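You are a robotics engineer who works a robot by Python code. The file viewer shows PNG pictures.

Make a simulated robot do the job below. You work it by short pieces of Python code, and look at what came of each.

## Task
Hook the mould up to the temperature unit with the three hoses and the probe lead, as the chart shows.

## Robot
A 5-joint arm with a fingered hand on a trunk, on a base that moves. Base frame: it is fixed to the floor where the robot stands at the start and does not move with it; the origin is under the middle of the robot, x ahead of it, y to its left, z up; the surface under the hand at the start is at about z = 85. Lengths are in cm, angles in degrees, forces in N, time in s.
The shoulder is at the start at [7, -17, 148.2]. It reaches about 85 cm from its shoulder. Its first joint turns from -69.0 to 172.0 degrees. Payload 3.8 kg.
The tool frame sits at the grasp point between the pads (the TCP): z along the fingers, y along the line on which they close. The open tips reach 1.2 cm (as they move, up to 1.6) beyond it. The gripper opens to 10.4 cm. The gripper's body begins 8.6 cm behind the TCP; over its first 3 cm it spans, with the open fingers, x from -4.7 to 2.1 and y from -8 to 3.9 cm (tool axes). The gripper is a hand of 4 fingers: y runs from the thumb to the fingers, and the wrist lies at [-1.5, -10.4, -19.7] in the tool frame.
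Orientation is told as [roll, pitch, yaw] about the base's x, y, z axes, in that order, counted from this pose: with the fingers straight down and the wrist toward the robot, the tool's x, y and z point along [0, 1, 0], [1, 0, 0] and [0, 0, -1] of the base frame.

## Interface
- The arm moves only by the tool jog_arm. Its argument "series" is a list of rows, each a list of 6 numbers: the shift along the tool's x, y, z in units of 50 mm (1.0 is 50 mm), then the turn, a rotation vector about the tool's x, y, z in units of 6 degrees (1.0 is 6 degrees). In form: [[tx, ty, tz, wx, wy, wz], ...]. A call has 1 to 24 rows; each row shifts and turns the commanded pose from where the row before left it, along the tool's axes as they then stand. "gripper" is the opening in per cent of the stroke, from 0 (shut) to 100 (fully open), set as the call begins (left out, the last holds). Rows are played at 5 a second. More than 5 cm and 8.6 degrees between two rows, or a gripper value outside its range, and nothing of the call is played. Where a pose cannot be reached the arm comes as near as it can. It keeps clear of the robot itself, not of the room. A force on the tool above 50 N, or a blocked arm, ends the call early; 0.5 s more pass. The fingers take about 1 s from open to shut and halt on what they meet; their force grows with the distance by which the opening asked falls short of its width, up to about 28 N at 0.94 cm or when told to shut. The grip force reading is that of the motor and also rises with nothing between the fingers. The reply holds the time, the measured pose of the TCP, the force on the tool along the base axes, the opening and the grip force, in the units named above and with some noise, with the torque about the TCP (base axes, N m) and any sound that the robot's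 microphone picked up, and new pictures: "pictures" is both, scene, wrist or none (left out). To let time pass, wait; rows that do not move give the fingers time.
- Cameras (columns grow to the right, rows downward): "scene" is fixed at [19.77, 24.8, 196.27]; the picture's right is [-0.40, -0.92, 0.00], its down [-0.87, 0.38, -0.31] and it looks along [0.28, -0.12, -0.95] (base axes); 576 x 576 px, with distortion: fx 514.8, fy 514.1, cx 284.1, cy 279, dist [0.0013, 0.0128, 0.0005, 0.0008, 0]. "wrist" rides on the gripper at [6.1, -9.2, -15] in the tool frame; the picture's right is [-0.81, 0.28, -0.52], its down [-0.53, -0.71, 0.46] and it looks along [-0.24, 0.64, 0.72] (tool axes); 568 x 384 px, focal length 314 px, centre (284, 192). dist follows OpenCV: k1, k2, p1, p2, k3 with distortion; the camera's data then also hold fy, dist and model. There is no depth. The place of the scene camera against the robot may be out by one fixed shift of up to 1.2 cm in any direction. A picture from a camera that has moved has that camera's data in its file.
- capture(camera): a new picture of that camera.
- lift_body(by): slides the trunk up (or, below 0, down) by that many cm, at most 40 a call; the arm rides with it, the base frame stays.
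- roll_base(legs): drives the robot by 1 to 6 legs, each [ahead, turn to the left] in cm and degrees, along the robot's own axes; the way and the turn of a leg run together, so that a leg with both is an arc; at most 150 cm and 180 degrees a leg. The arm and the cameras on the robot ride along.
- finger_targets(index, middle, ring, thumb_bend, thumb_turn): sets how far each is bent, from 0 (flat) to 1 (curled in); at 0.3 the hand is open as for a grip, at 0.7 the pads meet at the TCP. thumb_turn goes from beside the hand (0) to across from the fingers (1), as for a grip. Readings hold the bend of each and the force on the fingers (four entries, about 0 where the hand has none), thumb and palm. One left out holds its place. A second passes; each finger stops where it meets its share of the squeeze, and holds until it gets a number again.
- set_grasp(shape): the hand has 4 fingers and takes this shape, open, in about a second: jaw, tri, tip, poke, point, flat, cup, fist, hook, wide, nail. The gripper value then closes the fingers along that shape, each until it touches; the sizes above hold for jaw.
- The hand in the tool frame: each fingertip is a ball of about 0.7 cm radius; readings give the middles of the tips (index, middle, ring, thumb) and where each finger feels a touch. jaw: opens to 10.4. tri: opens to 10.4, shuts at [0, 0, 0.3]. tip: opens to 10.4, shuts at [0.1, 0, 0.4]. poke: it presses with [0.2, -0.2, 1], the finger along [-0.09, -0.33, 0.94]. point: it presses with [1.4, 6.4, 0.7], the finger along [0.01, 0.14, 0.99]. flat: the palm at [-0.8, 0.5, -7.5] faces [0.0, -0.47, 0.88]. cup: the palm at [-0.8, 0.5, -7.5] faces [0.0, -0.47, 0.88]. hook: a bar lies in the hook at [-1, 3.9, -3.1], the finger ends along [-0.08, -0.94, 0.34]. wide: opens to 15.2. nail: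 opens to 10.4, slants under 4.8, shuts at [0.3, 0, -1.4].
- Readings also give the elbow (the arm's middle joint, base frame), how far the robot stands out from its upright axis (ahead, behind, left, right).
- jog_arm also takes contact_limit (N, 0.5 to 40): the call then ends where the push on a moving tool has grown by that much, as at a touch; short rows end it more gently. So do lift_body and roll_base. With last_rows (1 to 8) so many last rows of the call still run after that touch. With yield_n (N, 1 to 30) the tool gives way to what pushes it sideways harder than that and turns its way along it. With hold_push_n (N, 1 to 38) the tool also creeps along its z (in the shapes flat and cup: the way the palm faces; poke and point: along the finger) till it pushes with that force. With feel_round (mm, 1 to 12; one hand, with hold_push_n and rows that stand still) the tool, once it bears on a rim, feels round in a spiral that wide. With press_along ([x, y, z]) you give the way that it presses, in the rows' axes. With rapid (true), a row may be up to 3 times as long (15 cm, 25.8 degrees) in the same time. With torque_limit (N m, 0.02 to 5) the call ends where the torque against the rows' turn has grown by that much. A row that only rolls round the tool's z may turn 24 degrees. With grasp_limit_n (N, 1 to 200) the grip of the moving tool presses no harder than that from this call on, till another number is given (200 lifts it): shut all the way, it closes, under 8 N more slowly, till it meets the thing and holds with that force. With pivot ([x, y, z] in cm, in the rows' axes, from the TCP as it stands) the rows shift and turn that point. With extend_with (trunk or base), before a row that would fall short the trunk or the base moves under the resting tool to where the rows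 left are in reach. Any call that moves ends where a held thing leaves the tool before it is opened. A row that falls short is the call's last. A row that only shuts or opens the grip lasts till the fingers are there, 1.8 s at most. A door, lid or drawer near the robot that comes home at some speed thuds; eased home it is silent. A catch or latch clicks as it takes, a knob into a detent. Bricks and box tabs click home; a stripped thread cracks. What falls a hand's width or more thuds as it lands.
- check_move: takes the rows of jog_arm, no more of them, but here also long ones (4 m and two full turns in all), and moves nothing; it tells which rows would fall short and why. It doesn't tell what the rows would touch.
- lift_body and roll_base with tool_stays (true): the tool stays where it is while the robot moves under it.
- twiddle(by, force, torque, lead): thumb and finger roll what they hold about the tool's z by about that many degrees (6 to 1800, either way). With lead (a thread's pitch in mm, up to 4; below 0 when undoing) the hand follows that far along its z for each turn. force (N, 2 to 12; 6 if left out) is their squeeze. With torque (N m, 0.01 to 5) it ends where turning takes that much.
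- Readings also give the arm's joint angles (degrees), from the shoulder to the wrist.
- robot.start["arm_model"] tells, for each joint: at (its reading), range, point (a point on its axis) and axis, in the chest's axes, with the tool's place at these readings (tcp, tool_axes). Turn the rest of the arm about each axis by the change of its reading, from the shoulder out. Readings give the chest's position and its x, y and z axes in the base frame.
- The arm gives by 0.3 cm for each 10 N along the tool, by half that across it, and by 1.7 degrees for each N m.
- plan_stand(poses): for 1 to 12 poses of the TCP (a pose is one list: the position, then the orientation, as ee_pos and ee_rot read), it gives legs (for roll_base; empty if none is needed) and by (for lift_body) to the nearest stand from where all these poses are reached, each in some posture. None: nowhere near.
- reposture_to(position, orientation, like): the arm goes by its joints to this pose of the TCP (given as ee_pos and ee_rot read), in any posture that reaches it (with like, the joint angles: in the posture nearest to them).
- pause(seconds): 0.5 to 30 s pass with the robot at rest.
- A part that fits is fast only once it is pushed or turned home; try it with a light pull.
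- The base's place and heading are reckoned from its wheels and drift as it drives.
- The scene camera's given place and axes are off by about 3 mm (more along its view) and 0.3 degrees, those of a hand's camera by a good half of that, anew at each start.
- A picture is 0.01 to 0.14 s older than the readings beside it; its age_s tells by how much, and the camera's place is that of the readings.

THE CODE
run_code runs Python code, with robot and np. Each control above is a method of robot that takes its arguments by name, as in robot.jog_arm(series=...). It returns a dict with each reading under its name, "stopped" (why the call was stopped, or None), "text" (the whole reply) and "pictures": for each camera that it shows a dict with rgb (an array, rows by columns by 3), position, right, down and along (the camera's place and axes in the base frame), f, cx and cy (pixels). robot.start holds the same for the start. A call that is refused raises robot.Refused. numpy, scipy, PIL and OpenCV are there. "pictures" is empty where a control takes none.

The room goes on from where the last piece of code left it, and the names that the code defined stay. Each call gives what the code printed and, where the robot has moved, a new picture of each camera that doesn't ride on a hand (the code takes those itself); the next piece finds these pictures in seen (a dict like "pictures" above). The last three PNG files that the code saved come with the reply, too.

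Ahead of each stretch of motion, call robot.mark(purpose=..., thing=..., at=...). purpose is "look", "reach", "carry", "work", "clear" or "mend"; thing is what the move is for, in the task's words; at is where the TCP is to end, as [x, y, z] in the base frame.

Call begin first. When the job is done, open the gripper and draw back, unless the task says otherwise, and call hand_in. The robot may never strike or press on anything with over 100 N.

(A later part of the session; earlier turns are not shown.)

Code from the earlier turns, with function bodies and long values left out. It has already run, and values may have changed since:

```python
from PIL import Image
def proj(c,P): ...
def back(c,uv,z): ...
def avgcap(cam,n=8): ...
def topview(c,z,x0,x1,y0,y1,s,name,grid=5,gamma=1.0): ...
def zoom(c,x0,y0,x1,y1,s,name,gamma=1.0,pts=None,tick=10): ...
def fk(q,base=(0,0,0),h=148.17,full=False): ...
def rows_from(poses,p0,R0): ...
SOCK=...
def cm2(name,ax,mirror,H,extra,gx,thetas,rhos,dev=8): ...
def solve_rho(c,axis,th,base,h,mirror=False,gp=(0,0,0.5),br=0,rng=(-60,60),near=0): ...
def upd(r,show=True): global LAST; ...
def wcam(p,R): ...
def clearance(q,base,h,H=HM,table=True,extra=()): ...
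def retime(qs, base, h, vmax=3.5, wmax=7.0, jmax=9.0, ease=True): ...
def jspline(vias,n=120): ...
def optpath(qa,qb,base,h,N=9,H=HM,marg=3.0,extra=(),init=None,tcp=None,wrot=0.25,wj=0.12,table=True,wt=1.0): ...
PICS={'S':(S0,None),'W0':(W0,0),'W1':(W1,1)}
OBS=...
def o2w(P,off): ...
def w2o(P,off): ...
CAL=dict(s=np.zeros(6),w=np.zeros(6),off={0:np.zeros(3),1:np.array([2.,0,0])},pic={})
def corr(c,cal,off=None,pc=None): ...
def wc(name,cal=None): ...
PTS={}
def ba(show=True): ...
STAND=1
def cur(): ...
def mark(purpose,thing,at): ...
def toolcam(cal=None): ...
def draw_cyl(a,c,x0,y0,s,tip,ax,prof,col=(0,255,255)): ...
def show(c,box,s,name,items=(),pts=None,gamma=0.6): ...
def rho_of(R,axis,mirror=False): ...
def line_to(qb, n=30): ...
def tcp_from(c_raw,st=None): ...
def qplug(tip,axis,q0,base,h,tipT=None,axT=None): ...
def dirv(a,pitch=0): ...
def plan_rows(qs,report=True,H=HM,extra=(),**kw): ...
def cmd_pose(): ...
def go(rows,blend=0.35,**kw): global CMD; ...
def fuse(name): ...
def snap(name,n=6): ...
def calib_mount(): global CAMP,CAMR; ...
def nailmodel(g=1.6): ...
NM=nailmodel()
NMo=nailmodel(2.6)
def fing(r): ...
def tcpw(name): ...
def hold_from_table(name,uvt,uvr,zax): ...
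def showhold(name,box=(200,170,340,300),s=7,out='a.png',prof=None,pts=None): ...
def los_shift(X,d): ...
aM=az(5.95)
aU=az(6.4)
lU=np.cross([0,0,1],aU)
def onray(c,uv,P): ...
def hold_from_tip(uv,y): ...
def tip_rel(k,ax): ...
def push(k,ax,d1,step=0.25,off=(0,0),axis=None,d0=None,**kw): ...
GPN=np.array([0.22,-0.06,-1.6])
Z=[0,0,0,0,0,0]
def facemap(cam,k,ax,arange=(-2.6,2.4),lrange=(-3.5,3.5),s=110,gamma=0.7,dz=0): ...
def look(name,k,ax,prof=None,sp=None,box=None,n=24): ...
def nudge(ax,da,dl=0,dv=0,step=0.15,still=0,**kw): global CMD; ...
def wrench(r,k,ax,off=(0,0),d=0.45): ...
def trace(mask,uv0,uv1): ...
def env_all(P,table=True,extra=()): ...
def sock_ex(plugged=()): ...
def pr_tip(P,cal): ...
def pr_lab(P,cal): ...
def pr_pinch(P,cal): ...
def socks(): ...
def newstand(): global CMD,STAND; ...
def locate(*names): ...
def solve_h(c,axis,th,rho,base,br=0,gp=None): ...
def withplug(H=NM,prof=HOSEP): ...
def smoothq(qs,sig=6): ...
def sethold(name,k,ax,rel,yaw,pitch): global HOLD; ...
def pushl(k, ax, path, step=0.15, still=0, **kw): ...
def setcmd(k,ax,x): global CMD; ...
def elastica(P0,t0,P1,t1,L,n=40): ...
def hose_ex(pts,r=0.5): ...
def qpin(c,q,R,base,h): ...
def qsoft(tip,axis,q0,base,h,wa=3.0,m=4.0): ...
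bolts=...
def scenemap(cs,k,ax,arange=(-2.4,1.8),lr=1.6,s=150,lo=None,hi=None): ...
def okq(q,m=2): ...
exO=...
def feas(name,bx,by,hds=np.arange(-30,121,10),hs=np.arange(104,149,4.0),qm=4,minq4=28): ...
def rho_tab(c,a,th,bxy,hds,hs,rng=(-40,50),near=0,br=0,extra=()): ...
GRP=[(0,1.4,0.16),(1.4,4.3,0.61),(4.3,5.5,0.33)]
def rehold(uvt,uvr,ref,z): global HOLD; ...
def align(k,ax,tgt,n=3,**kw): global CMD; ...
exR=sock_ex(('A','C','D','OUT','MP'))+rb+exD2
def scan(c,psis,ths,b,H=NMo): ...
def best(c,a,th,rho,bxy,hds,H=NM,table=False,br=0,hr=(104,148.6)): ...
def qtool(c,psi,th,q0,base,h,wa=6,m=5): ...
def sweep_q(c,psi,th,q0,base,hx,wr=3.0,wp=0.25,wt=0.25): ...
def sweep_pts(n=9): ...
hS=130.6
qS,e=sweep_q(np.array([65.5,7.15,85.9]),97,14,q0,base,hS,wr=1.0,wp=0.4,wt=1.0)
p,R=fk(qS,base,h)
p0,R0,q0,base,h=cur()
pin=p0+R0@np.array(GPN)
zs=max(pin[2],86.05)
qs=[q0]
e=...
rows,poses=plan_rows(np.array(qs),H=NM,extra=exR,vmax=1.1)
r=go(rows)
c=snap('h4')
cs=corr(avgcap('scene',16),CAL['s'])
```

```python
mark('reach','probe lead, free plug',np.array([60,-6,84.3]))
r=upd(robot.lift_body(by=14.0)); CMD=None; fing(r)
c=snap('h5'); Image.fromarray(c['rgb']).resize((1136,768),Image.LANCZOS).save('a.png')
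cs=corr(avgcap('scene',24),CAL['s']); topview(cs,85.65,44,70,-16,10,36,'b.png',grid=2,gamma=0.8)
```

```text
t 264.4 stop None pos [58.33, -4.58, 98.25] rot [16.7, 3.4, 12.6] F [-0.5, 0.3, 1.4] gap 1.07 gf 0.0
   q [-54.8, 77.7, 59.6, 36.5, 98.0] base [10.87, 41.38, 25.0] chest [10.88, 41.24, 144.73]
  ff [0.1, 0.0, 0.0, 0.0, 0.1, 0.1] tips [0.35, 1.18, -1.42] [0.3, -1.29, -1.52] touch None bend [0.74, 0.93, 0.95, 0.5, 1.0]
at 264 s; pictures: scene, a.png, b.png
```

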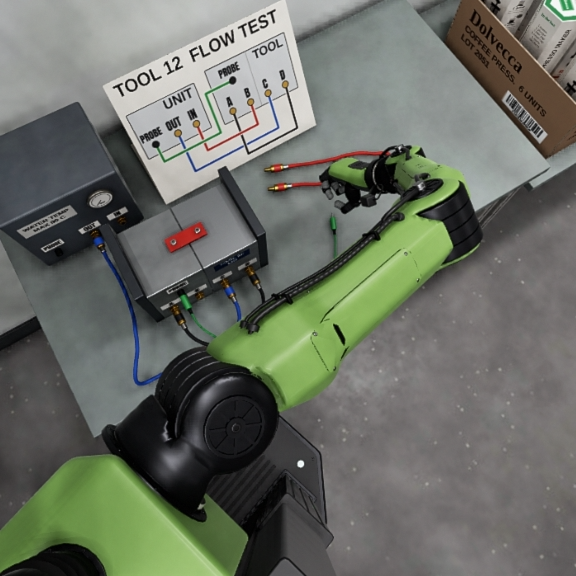

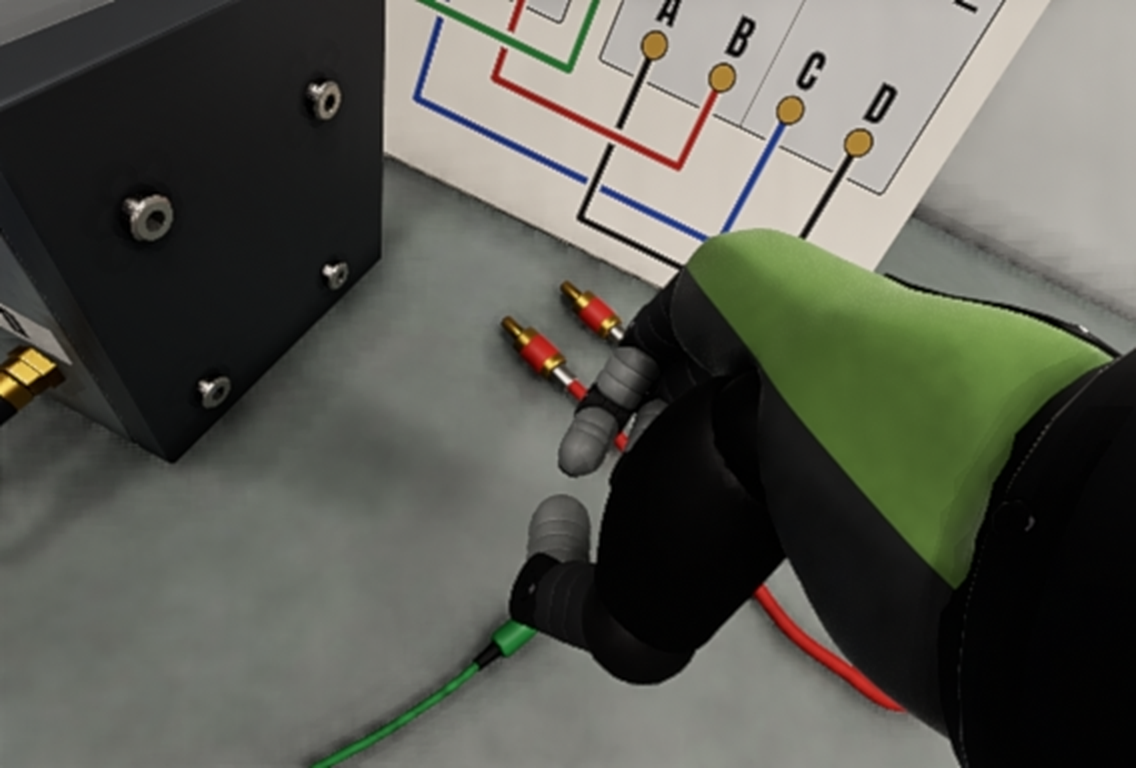

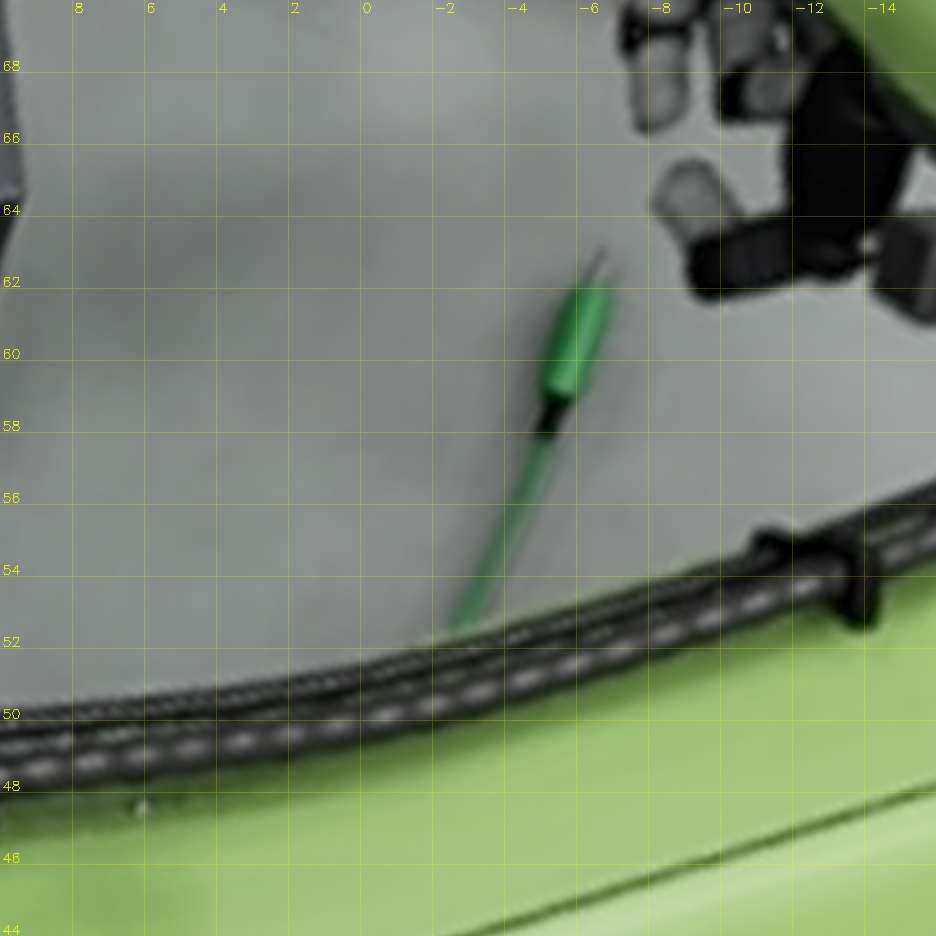

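```python
p0,R0,q0,base,h=cur(); tG=np.array([63.2,-6.8,85.65]); aG=dirv(-18,0); cG=tG-aG*3.45+[0,0,0.1]
for psi in (-18,-12):
  for th in (12,15):
    print(psi,th,[(round(x,1),q.round(0).tolist(),np.round(clearance(q,base,x,NMo,False,exR),1).tolist()) for x,q in solve_h(cG,dirv(psi,0),th,0.3,base)])
rho_tab(SOCK['UP']-aU*2.0,aU,14,base[:2],(66,72,78,84,90),(139,142,145,148),rng=(-40,60))
rho_tab(SOCK['UP']-aU*6.0,aU,14,base[:2],(66,72,78,84,90),(139,142,145,148),rng=(-40,60))
```

```text
-18 12 [(149.7, [3.0, 36.0, 36.0, -55.0, 130.0], [2.0, 1.7])]
-18 15 [(148.7, [-2.0, 37.0, 43.0, -58.0, 135.0], [1.7, 1.6])]
-12 12 [(149.5, [-1.0, 37.0, 41.0, -54.0, 128.0], [2.2, 2.2])]
-12 15 [(148.4, [-6.0, 38.0, 48.0, -55.0, 132.0], [2.1, 2.1])]
  hd 66   0.1 q4= 78 q7= 142 a 3 |  -1.7 q4= 73 q7= 143 a 5 |  -3.7 q4= 68 q7= 144 a 6 |  -5.9 q4= 61 q7= 145 a 6
  hd 72                      - |   6.5 q4= 69 q7= 145 a 6 |   4.2 q4= 64 q7= 146 a 7 |   1.6 q4= 57 q7= 147 a 7
  hd 78                      - |  15.1 q4= 64 q7= 147 a 7 |  12.3 q4= 58 q7= 148 a 9 |   9.3 q4= 51 q7= 149 a 8
  hd 84                      - |  23.5 q4= 56 q7= 148 a 9 |  20.3 q4= 50 q7= 149 a10 |  16.8 q4= 43 q7= 150 a10
  hd 90                      - |  31.5 q4= 47 q7= 148 a11 |  27.7 q4= 40 q7= 149 a11 |  23.3 q4= 31 q7= 151 a11
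  hd 66                      - |  -2.0 q4= 83 q7= 146 a 5 |  -4.0 q4= 77 q7= 147 a 6 |  -6.2 q4= 72 q7= 148 a 8
  hd 72                      - |   6.7 q4= 79 q7= 149 a 5 |   4.4 q4= 74 q7= 150 a 7 |   1.9 q4= 68 q7= 151 a 9
  hd 78                      - |                      - |  13.1 q4= 68 q7= 152 a 8 |  10.3 q4= 62 q7= 153 a11
  hd 84                      - |                      - |  22.0 q4= 60 q7= 152 a10 |  18.7 q4= 54 q7= 154 a12
  hd 90                      - |                      - |  30.4 q4= 50 q7= 153 a12 |  26.6 q4= 43 q7= 154 a13
at 264 s; pictures: none, as the robot has not moved
```

```python
r=upd(robot.lift_body(by=148.25-h)); CMD=None
p0,R0,q0,base,h=cur(); aP=dirv(-17,0)
s=solve_rho(cG,aP,15,base,h,gp=GPN); print(s[0],s[1]); sh=solve_rho(cG+[0,0,2.5],aP,15,base,h,gp=GPN); qh=sh[1]; print(sh[0],qh)
qs=optpath(q0,qh,base,h,N=9,H=NMo,marg=np.array([3,3,3,3,3,3,3,3,2.5]),extra=exR)
rows,poses=plan_rows(smoothq(qs,2),H=NMo,extra=exR,vmax=3.0,wmax=7.8)
print([(p+R@np.array(GPN)).round(0).tolist() for p,R in poses[::2]])
r=go(rows,gripper=19)
c=snap('h6'); show(c,(195,195,325,305),7,'a.png',[(tG,aG,GRP)],gamma=0.6); p0,R0,q0,base,h=cur(); print(p0+R0@np.array(GPN),cG)
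```

```text
t 265.5 stop None pos [58.32, -4.41, 101.77] rot [16.8, 3.4, 12.7] F [0.4, 0.5, -0.1] gap 1.07 gf 0.0
   q [-54.8, 77.7, 59.6, 36.7, 98.0] base [10.87, 41.38, 25.0] chest [10.86, 41.31, 148.26]
0.7749341115468031 [ -3.17  37.22  45.69 -58.43 134.39]
3.599601863171174 [ -6.98  39.01  54.74 -66.1  135.73]
rows 18 max [0.11 0.05 0.23 0.46 0.13 1.16] hand clear 1.0 at 17 arm 1.0
[[60.0, -5.0, 103.0], [60.0, -5.0, 100.0], [61.0, -5.0, 98.0], [61.0, -6.0, 96.0], [61.0, -6.0, 94.0], [60.0, -6.0, 92.0], [60.0, -6.0, 91.0], [60.0, -6.0, 89.0], [60.0, -6.0, 88.0]]
t 269.4 stop None pos [58.62, -6.11, 86.91] rot [15.2, -3.3, -107.5] F [-0.2, -0.6, -0.1] gap 2.02 gf 0.2
   q [-6.8, 39.1, 54.4, -65.4, 135.8] base [10.87, 41.38, 25.0] chest [10.82, 41.33, 148.46]
   | joints allow a turn about the tool's z of: [0.0, 0.0]
   meas-cmd [ 0.06 -0.05  0.25] [ 0.33  0.21 -0.09]
[59.97 -5.8  88.51] [59.92 -5.73 85.75]
at 269 s; pictures: scene, a.png
```

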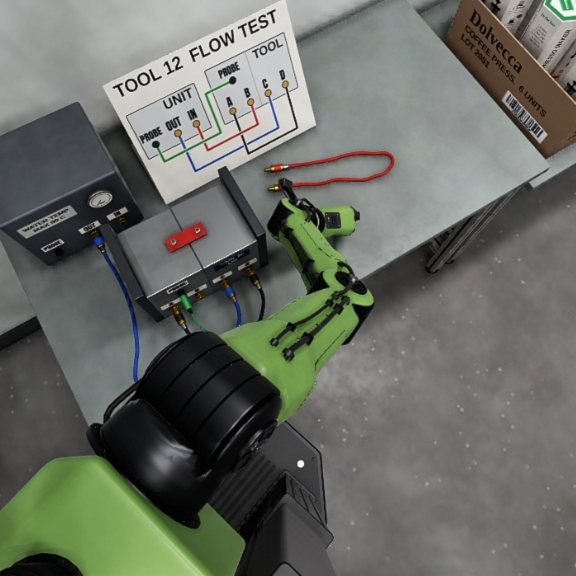

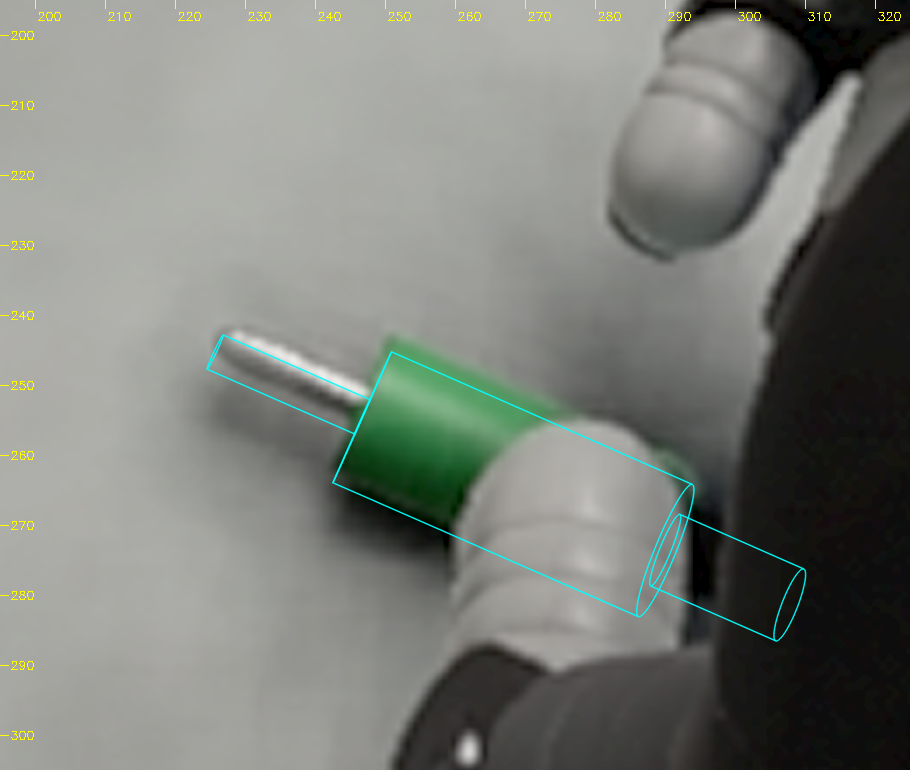

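```python
pk=back(c,[(225.6,244.0),(246.5,253.0)],85.65); tG=pk[0]; cG=tG-aG*3.5; cG[2]=85.75; print(tG)
qd=[solve_rho(cG+[0,0,dz],aP,15,base,h,gp=GPN)[1] for dz in (1.9,1.1,0.5,0.15,-0.1)]
r=go(rows_from([fk(q,base,h) for q in qd],*cmd_pose()),contact_limit=3); fing(r)
p0,R0,q0,base,h=cur(); print('pinch',p0+R0@np.array(GPN),cG)
r=upd(robot.jog_arm(series=[Z],gripper=0,grasp_limit_n=6,hold_push_n=3)); fing(r)
r=upd(robot.jog_arm(series=[Z,Z],grasp_limit_n=28)); fing(r); CMD=None
c=snap('h7'); show(c,(215,195,315,275),10,'a.png',[(tG,aG,GRP)],gamma=0.6)
```

```text
[63.21 -6.88 85.65]
t 271.4 stop stopped in row 5: the force on the tool changed by as much as was asked; the commanded pose now lies on the row's line, as far along as the tool got pos [58.52, -6.18, 84.31] rot [15.1, -0.7, -107.4] F [-0.2, -0.7, 1.0] gap 1.99 gf 0.0
   q [-2.7, 37.3, 44.7, -57.6, 134.0] base [10.87, 41.38, 25.0] chest [10.77, 41.35, 148.45]
   | touch: [-, -, -, [-0.17, -2.03, -0.75]]
   | joints allow a turn about the tool's z of: [0.0, 0.0]
   | stopped in row 5: the force on the tool changed by as much as was asked; the commanded pose now lies on the row's line, as far along as the tool got
   meas-cmd [-0.03 -0.14  0.25] [-0.16  0.1  -0.32]
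  ff [0.0, 0.0, 0.0, 0.1, 1.5, 0.0] tips [0.31, 1.73, -1.43] [0.32, -1.72, -1.5] touch [None, None, None, [-0.17, -2.03, -0.75]] bend [0.72, 0.93, 0.95, 0.5, 1.0]
pinch [59.86 -5.94 85.91] [59.88 -5.8  85.75]
t 273.2 stop None pos [58.63, -6.3, 84.19] rot [15.1, -0.6, -107.5] F [0.0, 0.2, 4.3] gap 0.85 gf 5.9
   q [-2.4, 37.3, 43.8, -56.9, 133.8] base [10.87, 41.38, 25.0] chest [10.69, 41.39, 148.49]
   | touch: [[0.3, 0.6, -1.3], -, -, [0.28, -0.82, -1.52]]
   | joints allow a turn about the tool's z of: [0.0, 0.0]
  ff [6.3, 0.1, 0.1, 0.0, 5.9, 0.1] tips [0.31, 1.02, -1.4] [0.34, -1.37, -1.56] touch [[0.3, 0.6, -1.3], None, None, [0.28, -0.82, -1.52]] bend [0.75, 0.99, 1.0, 0.5, 1.0]
t 274.1 stop None pos [58.65, -6.28, 84.15] rot [15.1, -0.6, -107.5] F [-0.1, -0.9, 2.3] gap 0.75 gf 27.5
   q [-2.3, 37.3, 43.7, -56.9, 133.8] base [10.87, 41.38, 25.0] chest [10.72, 41.38, 148.49]
   | mean force: [-0.08, 0.32, 3.19]
   | touch: [[0.31, 0.57, -1.39], -, -, [0.38, -0.67, -1.52]]
   | joints allow a turn about the tool's z of: [0.0, 0.0]
  ff [24.7, 0.0, 0.1, 0.1, 25.0, 0.0] tips [0.34, 0.92, -1.51] [0.32, -1.15, -1.63] touch [[0.31, 0.57, -1.39], None, None, [0.38, -0.67, -1.52]] bend [0.75, 1.0, 1.0, 0.5, 1.0]
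at 274 s; pictures: scene, a.png
```

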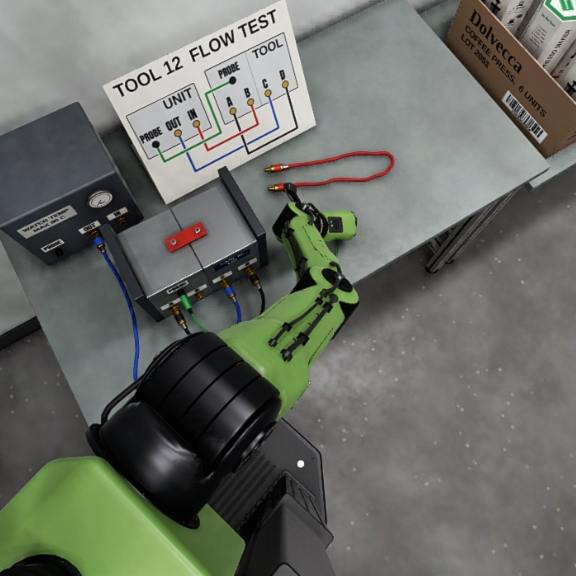

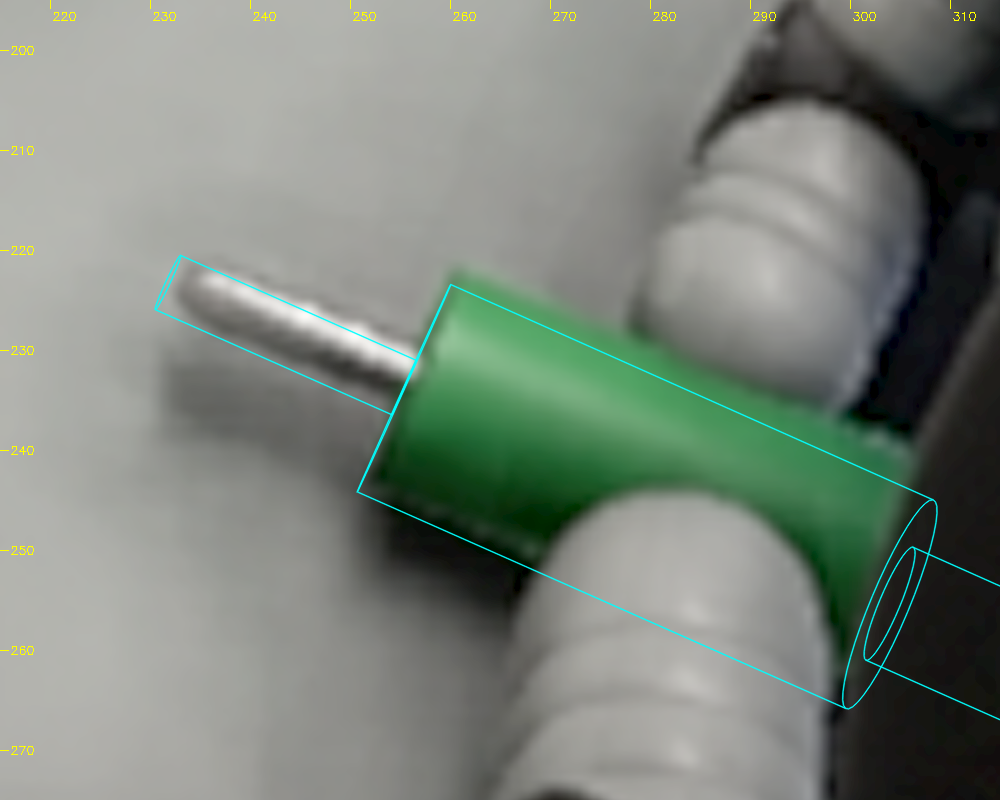

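```python
HOLD=hold_from_table('h7',(232.3,222.6),(303,252.0),85.65); print(HOLD); HP=withplug(prof=GRP); showhold('h7',(215,195,315,275),6,'a.png',prof=GRP)
p0,R0,q0,base,h=cur(); pin0=p0+R0@np.array(GPN); bU=(base[0],base[1],81.0)
exM=exR+hose_ex([SOCK['MP']-aM*3.6,SOCK['MP']-aM*9+[0,0,-2]],0.3)
for tip,a_ in (([44,20,102],12),([45,18,103],8),([44,16,103],5)):
    q=qsoft(np.array(tip,float),dirv(a_,0),np.array([-55,40,138,-85,135.]),base,h,wa=6,m=5); p,R=fk(q,base,h); p2,R2=fk(q,bU,h)
    cl=np.array([clearance(q,(base[0],base[1],x),h,HP,extra=exM) for x in np.linspace(base[2],83,30)])
    print(q.round(0),(p+R@HOLD['tip']).round(1),(R@HOLD['ax']).round(2),'end',(p2+R2@HOLD['tip']).round(1),(R2@HOLD['ax']).round(2),cl.min(0).round(1),cl[:,0].argmin())
```

```text
{'tip': array([ 3.42, -0.13, -0.6 ]), 'ax': array([ 0.97, -0.01,  0.26])}
[-54.  39. 137. -81. 143.] [ 44.  20. 102.] [ 0.98  0.21 -0.  ] end [ 47.3  55.6 102. ] [ 0.39  0.92 -0.  ] [ 2. 19.] 20
[-53.  41. 138. -87. 148.] [ 45.  18. 103.] [ 0.99  0.14 -0.  ] end [ 49.5  55.3 103. ] [ 0.45  0.89 -0.  ] [ 1.2 19.1] 20
[-57.  45. 137. -86. 154.] [ 44.  16. 103.] [1.   0.09 0.  ] end [ 50.6  53.3 103. ] [0.5  0.87 0.  ] [ 0.9 19. ] 22
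at 274 s; pictures: a.png
```

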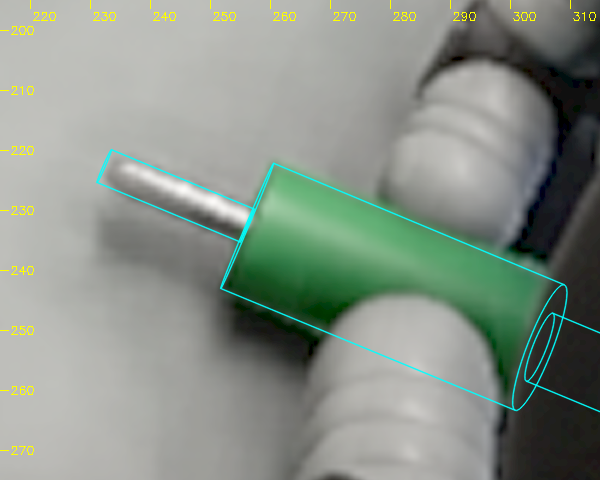

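```python
qc=qsoft(np.array([42.7,19.3,102.]),dirv(10,0),np.array([-55,40,138,-85,143.]),base,h,wa=6,m=5)
cl=np.array([clearance(qc,(base[0],base[1],x),h,HP,extra=exM) for x in np.linspace(base[2],83,30)]); print(qc,cl.min(0)); assert cl[:,0].min()>2.3
qu=qpin(pin0+[-0.3,0,1.8],q0,R0,base,h)
qs=optpath(qu,qc,base,h,N=9,H=HP,marg=np.array([1.5,2,2.5,3,3,3,3,3,3]),extra=exM)
qs=smoothq(jspline(np.vstack([q0,(q0+qu)/2,qs[::10],qs[-1:]])),2)
rows,poses=plan_rows(qs,H=HP,extra=exM,vmax=2.8)
print([(p+R@HOLD['tip']).round(0).tolist() for p,R in poses[::2]]); print([float(clearance(q,base,h,HP,extra=exM)[1].round(1)) for q in qs[:60:6]])
mark('carry','probe lead, free plug to the unit\'s PROBE',SOCK['UP']-aU*4.3+[0,0,-1.2])
r=go(rows); fing(r)
assert r['finger_gap']>0.4 and not r['stopped']
r=upd(robot.roll_base(legs=[[0,81-base[2]-0.8]])); newstand(); fing(r)
c=snap('h8'); Image.fromarray(c['rgb']).resize((1136,768),Image.LANCZOS).save('a.png'); print(cur()[3:])
```

```text
[-57.55  40.21 137.26 -79.14 147.93] [ 2.61 19.28]
rows 16 max [0.29 0.46 0.34 0.49 0.16 0.32] hand clear 0.8 at 2 arm 0.8
[[63.0, -7.0, 87.0], [61.0, -5.0, 89.0], [58.0, -1.0, 91.0], [55.0, 3.0, 93.0], [52.0, 7.0, 95.0], [49.0, 11.0, 97.0], [46.0, 15.0, 100.0], [43.0, 19.0, 102.0]]
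[1.9, 1.6, 1.2, 0.8, 0.7, 0.9, 1.5, 2.5, 3.7, 5.1]
t 278.1 stop None pos [38.45, 19.31, 100.37] rot [14.7, 20.3, -81.2] F [1.2, -0.8, -0.6] gap 0.6 gf 28.1
   q [-56.6, 39.1, 136.8, -79.7, 146.6] base [10.87, 41.38, 25.0] chest [10.73, 41.35, 148.66]
   | touch: [[0.27, 0.47, -1.24], -, -, [0.3, -0.71, -1.46]]
   | joints allow a turn about the tool's z of: [0.0, 0.0]
   meas-cmd [ 0.13  0.01 -0.22] [-0.08 -0.24 -0.01]
  ff [24.8, 0.1, 0.1, 0.1, 23.8, 0.0] tips [0.4, 0.79, -1.32] [0.32, -1.15, -1.63] touch [[0.27, 0.47, -1.24], None, None, [0.3, -0.71, -1.46]] bend [0.75, 1.0, 1.0, 0.5, 1.0]
t 281.2 stop None pos [44.63, 51.56, 100.23] rot [14.6, 20.3, -26.4] F [-0.3, -0.2, -0.3] gap 0.6 gf 28.2
   q [-56.5, 38.9, 136.7, -79.7, 146.4] base [10.85, 41.36, 80.4] chest [10.74, 41.38, 148.66]
   | touch: [[0.29, 0.45, -1.33], -, -, [0.31, -0.68, -1.37]]
  ff [25.5, 0.0, 0.0, 0.1, 23.5, 0.0] tips [0.4, 0.79, -1.32] [0.33, -1.01, -1.62] touch [[0.29, 0.45, -1.33], None, None, [0.31, -0.68, -1.37]] bend [0.75, 1.0, 1.0, 0.5, 1.0]
((np.float64(11.694382070635132), np.float64(40.91640144958096), np.float64(80.7453222202558)), 148.66)
at 284 s; pictures: scene, a.png
```

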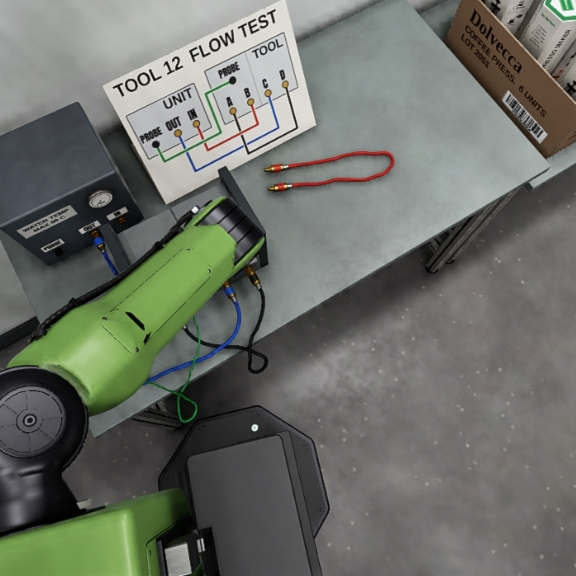

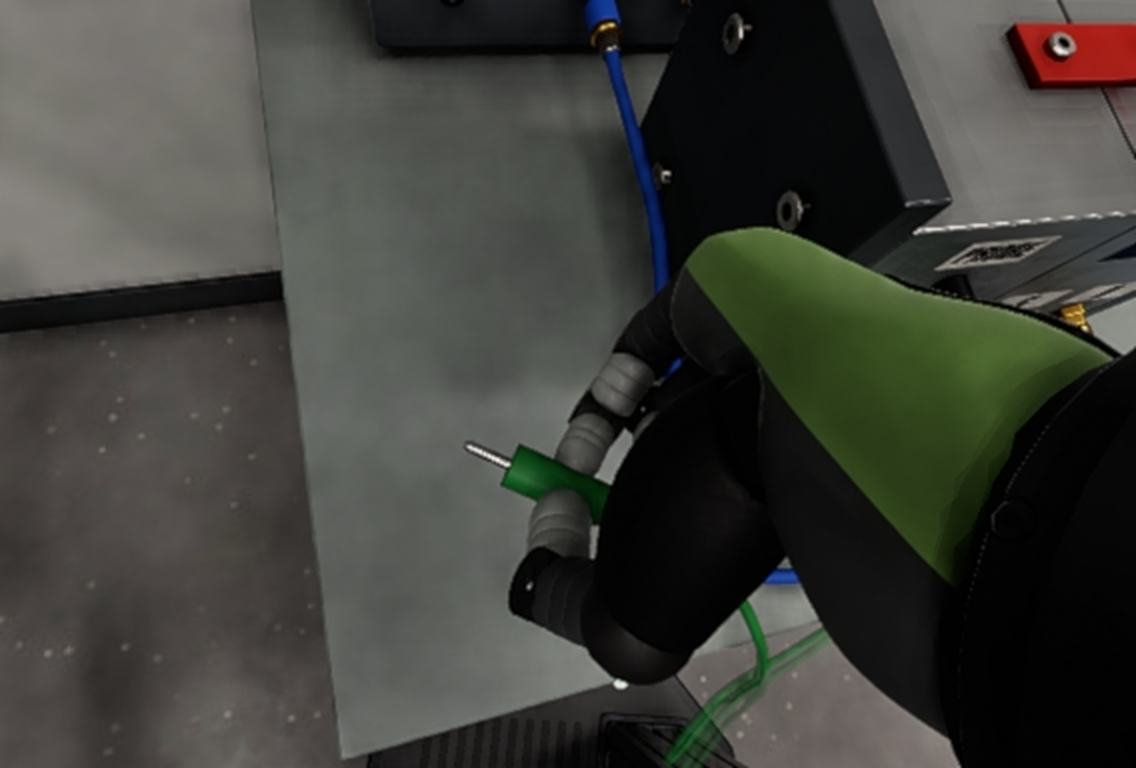

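```python
c=wc('h8'); ks=['Lfo','Lfi','MPtl','MPtr','MPbl','MPbr','bolt','Atl','Btl']; P=[PTS[k] for k in ks]
print({k:u.round(1).tolist() for k,u in zip(ks,proj(c,P))})
zoom(c,420,80,568,170,7,'a.png',0.6,P); zoom(c,300,60,360,110,8,'b.png',0.45,P)
```

```text
{'Lfo': [457.9, 103.0], 'Lfi': [480.7, 101.0], 'MPtl': [492.2, 122.2], 'MPtr': [537.0, 118.7], 'MPbl': [470.6, 135.6], 'MPbr': [512.9, 131.9], 'bolt': [333.0, 87.4], 'Atl': [408.8, 160.1], 'Btl': [460.4, 154.5]}
at 284 s; pictures: a.png, b.png
```

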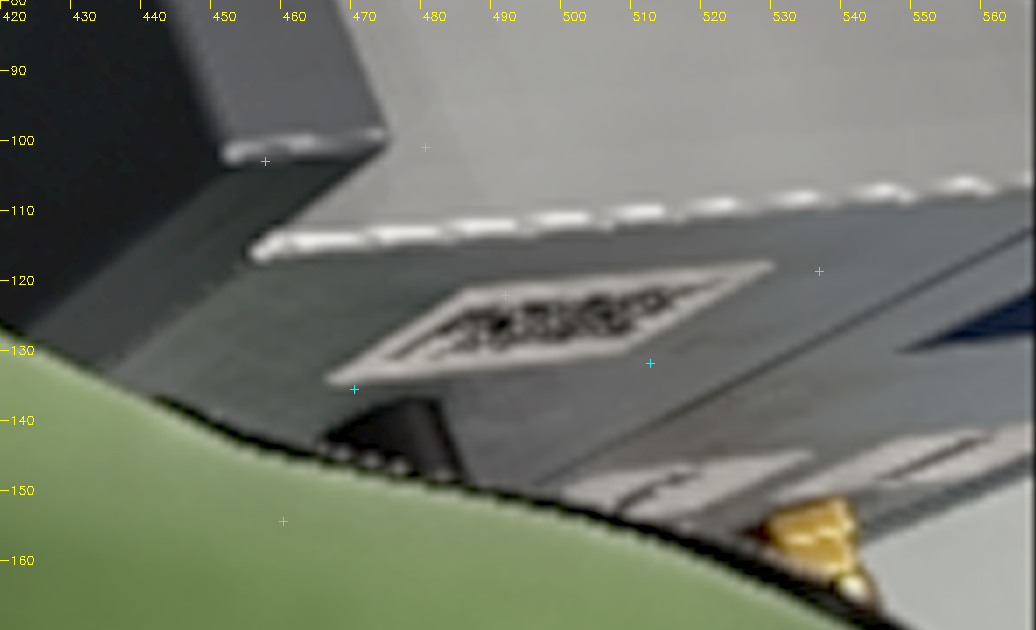

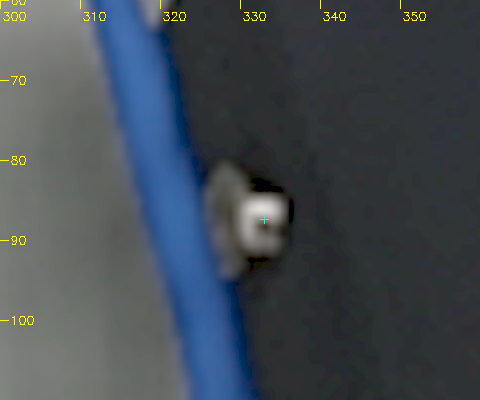

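```python
OBS['h8']={'Lfo':(452.0,102.0),'Lfi':(475.3,99.6),'MPtl':(486.5,121.0),'MPtr':(531.5,117.2),'MPbl':(465.7,134.8),'MPbr':(508.5,130.3),'bolt':(328.0,87.3)}
locate('h8'); p0,R0,q0,base,h=cur(); print(base,h)
exU=sock_ex(('A','C','D','OUT','MP'))+exO+bolts
qe=qplug(SOCK['UP']+aU*1.6,aU,np.array([-10,40,47,-75,149.]),base,h); print(qe,rho_of(fk(qe,base,h)[1],aU),clearance(qe,base,h,NM,extra=exU))
qa=qplug(SOCK['UP']-aU*6+lU*0.5+[0,0,3.0],dirv(14,0),qe,base,h); print(qa)
qs=optpath(q0,qa,base,h,N=9,H=HP,marg=4.0,extra=exU)
rows,poses=plan_rows(smoothq(qs,2),H=HP,extra=exU,vmax=2.8)
print([(p+R@HOLD['tip']).round(0).tolist() for p,R in poses[::2]])
r=go(rows); fing(r)
c=snap('h9',10); ks=['UP','UPtl','UPtr','UPbl','UPbr','OUTtl','OUTtr','OUTbl','OUTbr']; P=[PTS[k] for k in ks]; uv=proj(c,P); print({k:u.round(1).tolist() for k,u in zip(ks,uv)})
x0,y0=(uv[:5].min(0)-15).astype(int); zoom(c,x0,y0,x0+150,y0+150,7,'a.png',0.55,P); showhold('h9',(215,195,315,275),8,'b.png',prof=GRP)
```

```text
off [ 0.94 -0.4   0.11] change [-0.08 -0.51 -0.56] res [-0.2  0.2 -0.6  0.4  0.4 -0.   0.4 -0.2  0.1 -0.4 -0.3  0.   0.5 -0.3]
(np.float64(11.669457934864292), np.float64(40.88928948324216), np.float64(80.1824587161493)) 148.66
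[  6.09  35.2   47.39 -93.23 151.24] 11.092564337050097 (np.float64(1.4473648113149074), np.float64(9.011235424741018))
[ -10.93   33.67   80.16 -108.38  154.81]
rows 11 max [0.34 0.41 0.25 0.83 0.14 0.78] hand clear 5.0 at 6 arm 11.0
[[48.0, 54.0, 101.0], [53.0, 54.0, 99.0], [58.0, 54.0, 98.0], [62.0, 53.0, 96.0], [67.0, 53.0, 95.0], [69.0, 53.0, 94.0]]
t 286.9 stop None pos [65.19, 52.19, 92.99] rot [15.4, -12.0, -76.3] F [-0.4, 0.6, -0.5] gap 0.63 gf 27.9
   q [-11.2, 33.9, 81.1, -108.9, 154.7] base [10.85, 41.36, 80.4] chest [10.75, 41.37, 148.66]
   | touch: [[0.41, 0.48, -1.3], -, -, [0.42, -0.67, -1.39]]
   | joints allow a turn about the tool's z of: [0.0, 0.0]
   meas-cmd [0.07 0.05 0.26] [-0.05  0.23 -0.33]
  ff [24.7, 0.0, 0.0, 0.1, 23.6, 0.0] tips [0.4, 0.79, -1.32] [0.4, -1.15, -1.56] touch [[0.41, 0.48, -1.3], None, None, [0.42, -0.67, -1.39]] bend [0.75, 1.0, 1.0, 0.5, 1.0]
{'UP': [141.0, 206.0], 'UPtl': [94.6, 169.8], 'UPtr': [152.3, 135.6], 'UPbl': [95.5, 201.5], 'UPbr': [150.0, 164.2], 'OUTtl': [188.0, 114.7], 'OUTtr': [218.7, 96.9], 'OUTbl': [183.8, 141.2], 'OUTbr': [213.7, 120.7]}
at 287 s; pictures: scene, a.png, b.png
```

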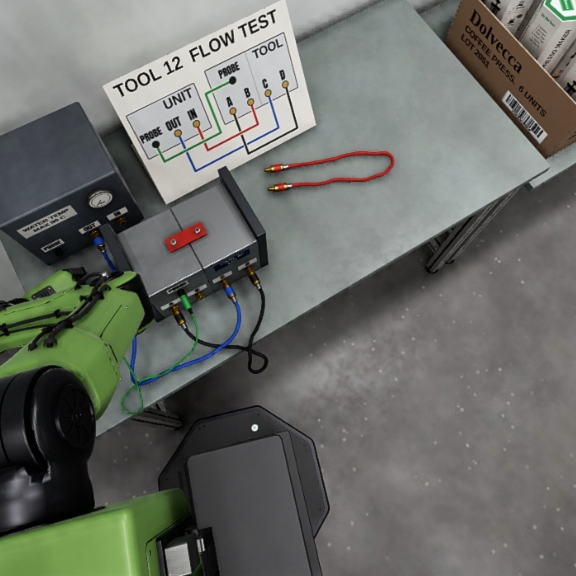

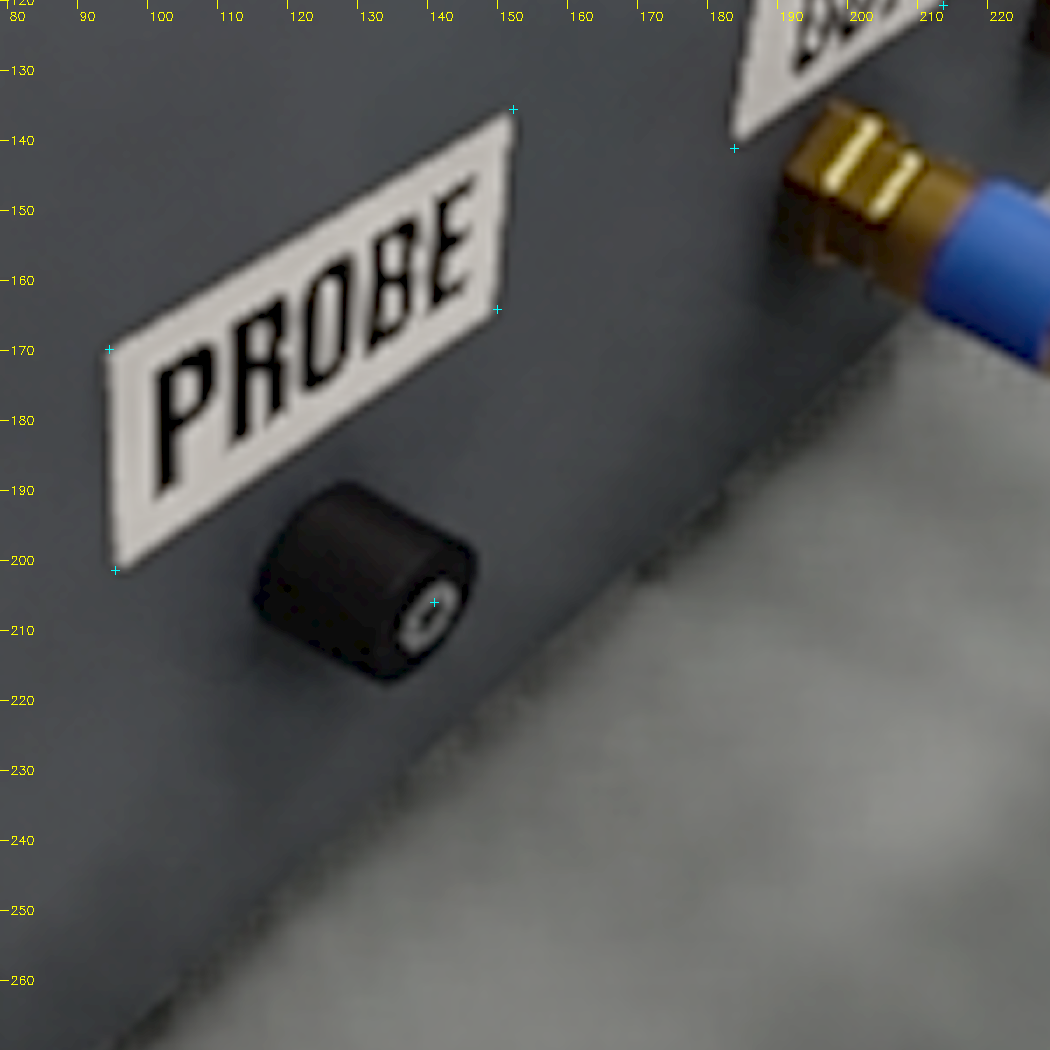

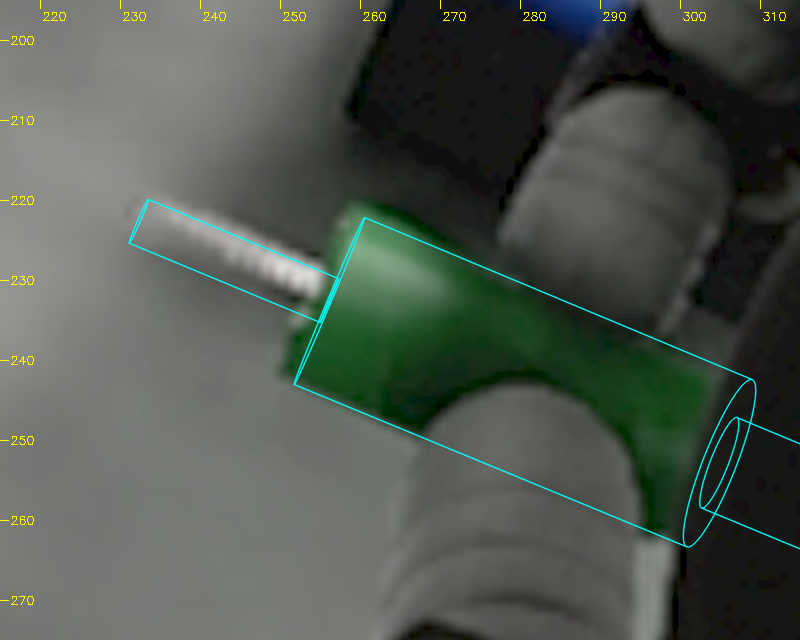

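```python
print(list(PTS.keys())); print(STAND,CAL['off'][STAND]); print({k:PICS[k][1] for k in list(PICS)[-6:]}, list(OBS)[-4:])
rehold((231,221.3),(301.5,251),'h7',85.6)
print(tip_rel('UP',aU))
showhold('h9',(80,120,340,300),4,'a.png',GRP,[SOCK['UP']])
```

```text
['B2t', 'IN', 'INbl', 'INbr', 'INtl', 'INtr', 'K1c', 'K1t', 'K2t', 'Lbi', 'Lbo', 'Lfi', 'Lfo', 'OUT', 'OUTbl', 'OUTbr', 'OUTtl', 'OUTtr', 'R1c', 'R1f', 'R1t', 'R2c', 'R2f', 'R2t', 'UP', 'UPbl', 'UPbr', 'UPtl', 'UPtr', 'chb', 'chk', 'chr', 'K2c', 'Lbb', 'bolt', 'chl', 'Abl', 'Abr', 'Atl', 'Atr', 'B1t', 'Bbl', 'Btl', 'Cbl', 'Cbr', 'Ctl', 'Ctr', 'Dtl', 'Dtr', 'Lfb', 'MPbl', 'MPbr', 'MPtl', 'MPtr', 'npl', 'A', 'B', 'Bbr', 'Btr', 'C', 'D', 'Dbl', 'MP', 'Rfo', 'Rfi', 'Rbo', 'Rbi', 'Gc']
8 [ 0.94 -0.4   0.11]
{'h4': 7, 'h5': 7, 'h6': 7, 'h7': 7, 'h8': 8, 'h9': 8} ['k4', 'k8', 'h2', 'h8']
{'tip': array([ 3.5 , -0.06, -0.52]), 'ax': array([ 0.97, -0.  ,  0.26])}
[-5.82  0.49  3.23]
at 287 s; pictures: a.png
```

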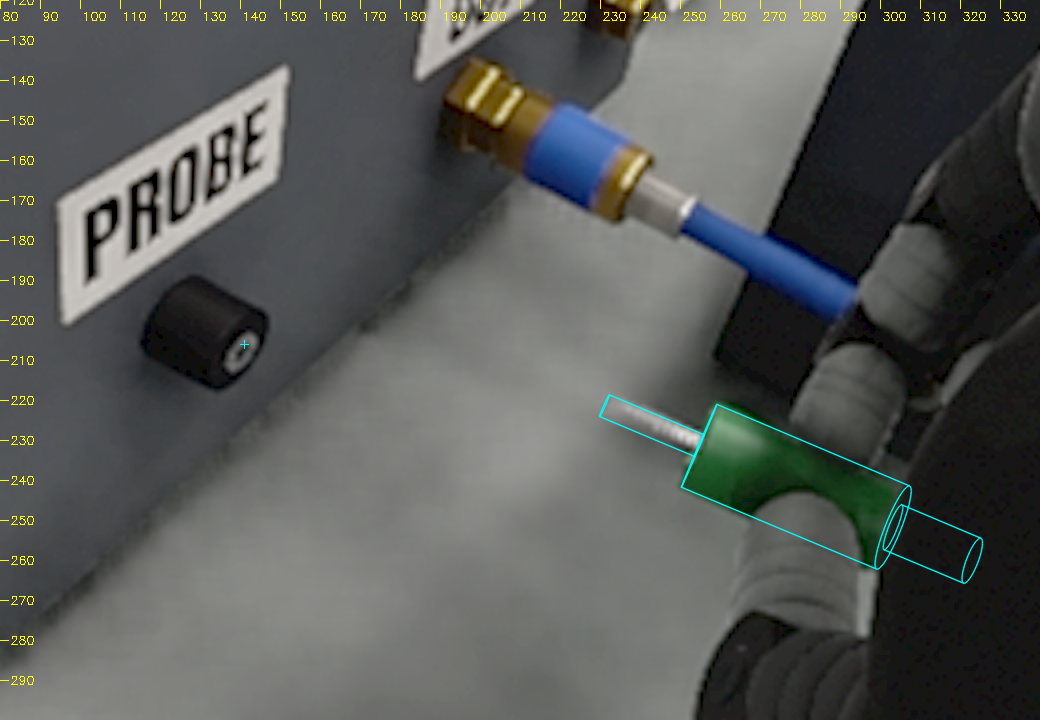

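```python
OBS['h9']={'UPtl':(94.3,169.7),'UPtr':(152.3,135.8),'UPbl':(95.8,201.8),'UPbr':(150,164),'OUTbl':(183.8,140.7)}
p0,R0,q0,base,h=cur()
q=qplug(SOCK['UP']+aU*-0.7+np.array([0,0,-0.1]),aU,q0,base,h); print(q0,q,clearance(q,base,h,NM,True,exU))
r=align('UP',aU,(-0.7,0.05,-0.1),n=5)
c,cs=look('h10','UP',aU)
showhold('h10',(170,170,320,280),7,'b.png',GRP,[SOCK['UP']])
```

```text
[ -11.2   33.9   81.1 -108.9  154.7] [  2.3   33.88  54.46 -97.58 153.31] (np.float64(3.6297796679374548), np.float64(11.004750690086622))
t 289.0 stop None pos [70.2, 52.68, 89.55] rot [15.3, -11.7, -83.9] F [-0.3, -0.2, 0.2] gap 0.63 gf 28.1
   q [2.1, 33.9, 55.1, -98.0, 153.4] base [10.85, 41.36, 80.4] chest [10.74, 41.36, 148.66]
   | touch: [[0.29, 0.46, -1.3], -, -, [0.26, -0.67, -1.39]]
   | joints allow a turn about the tool's z of: [0.0, 0.0]
   meas-cmd [-0.   -0.05 -0.12] [-0.06  0.13 -0.01]
  ff [25.5, 0.1, 0.0, 0.0, 24.6, 0.0] tips [0.4, 0.79, -1.32] [0.33, -1.15, -1.6] touch [[0.29, 0.46, -1.3], None, None, [0.26, -0.67, -1.39]] bend [0.75, 1.0, 1.0, 0.5, 1.0]
[-0.71 -0.   -0.21]
model tip rel [-0.78 -0.05 -0.18] wrist cam (a,l,v) [-1.96 11.92 12.48] scene cam [-58.47 -22.38 104.32]
e_perp (l,v) 0.7230066195881688 -0.6908411018690831
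at 289 s; pictures: scene, a.png, b.png
```

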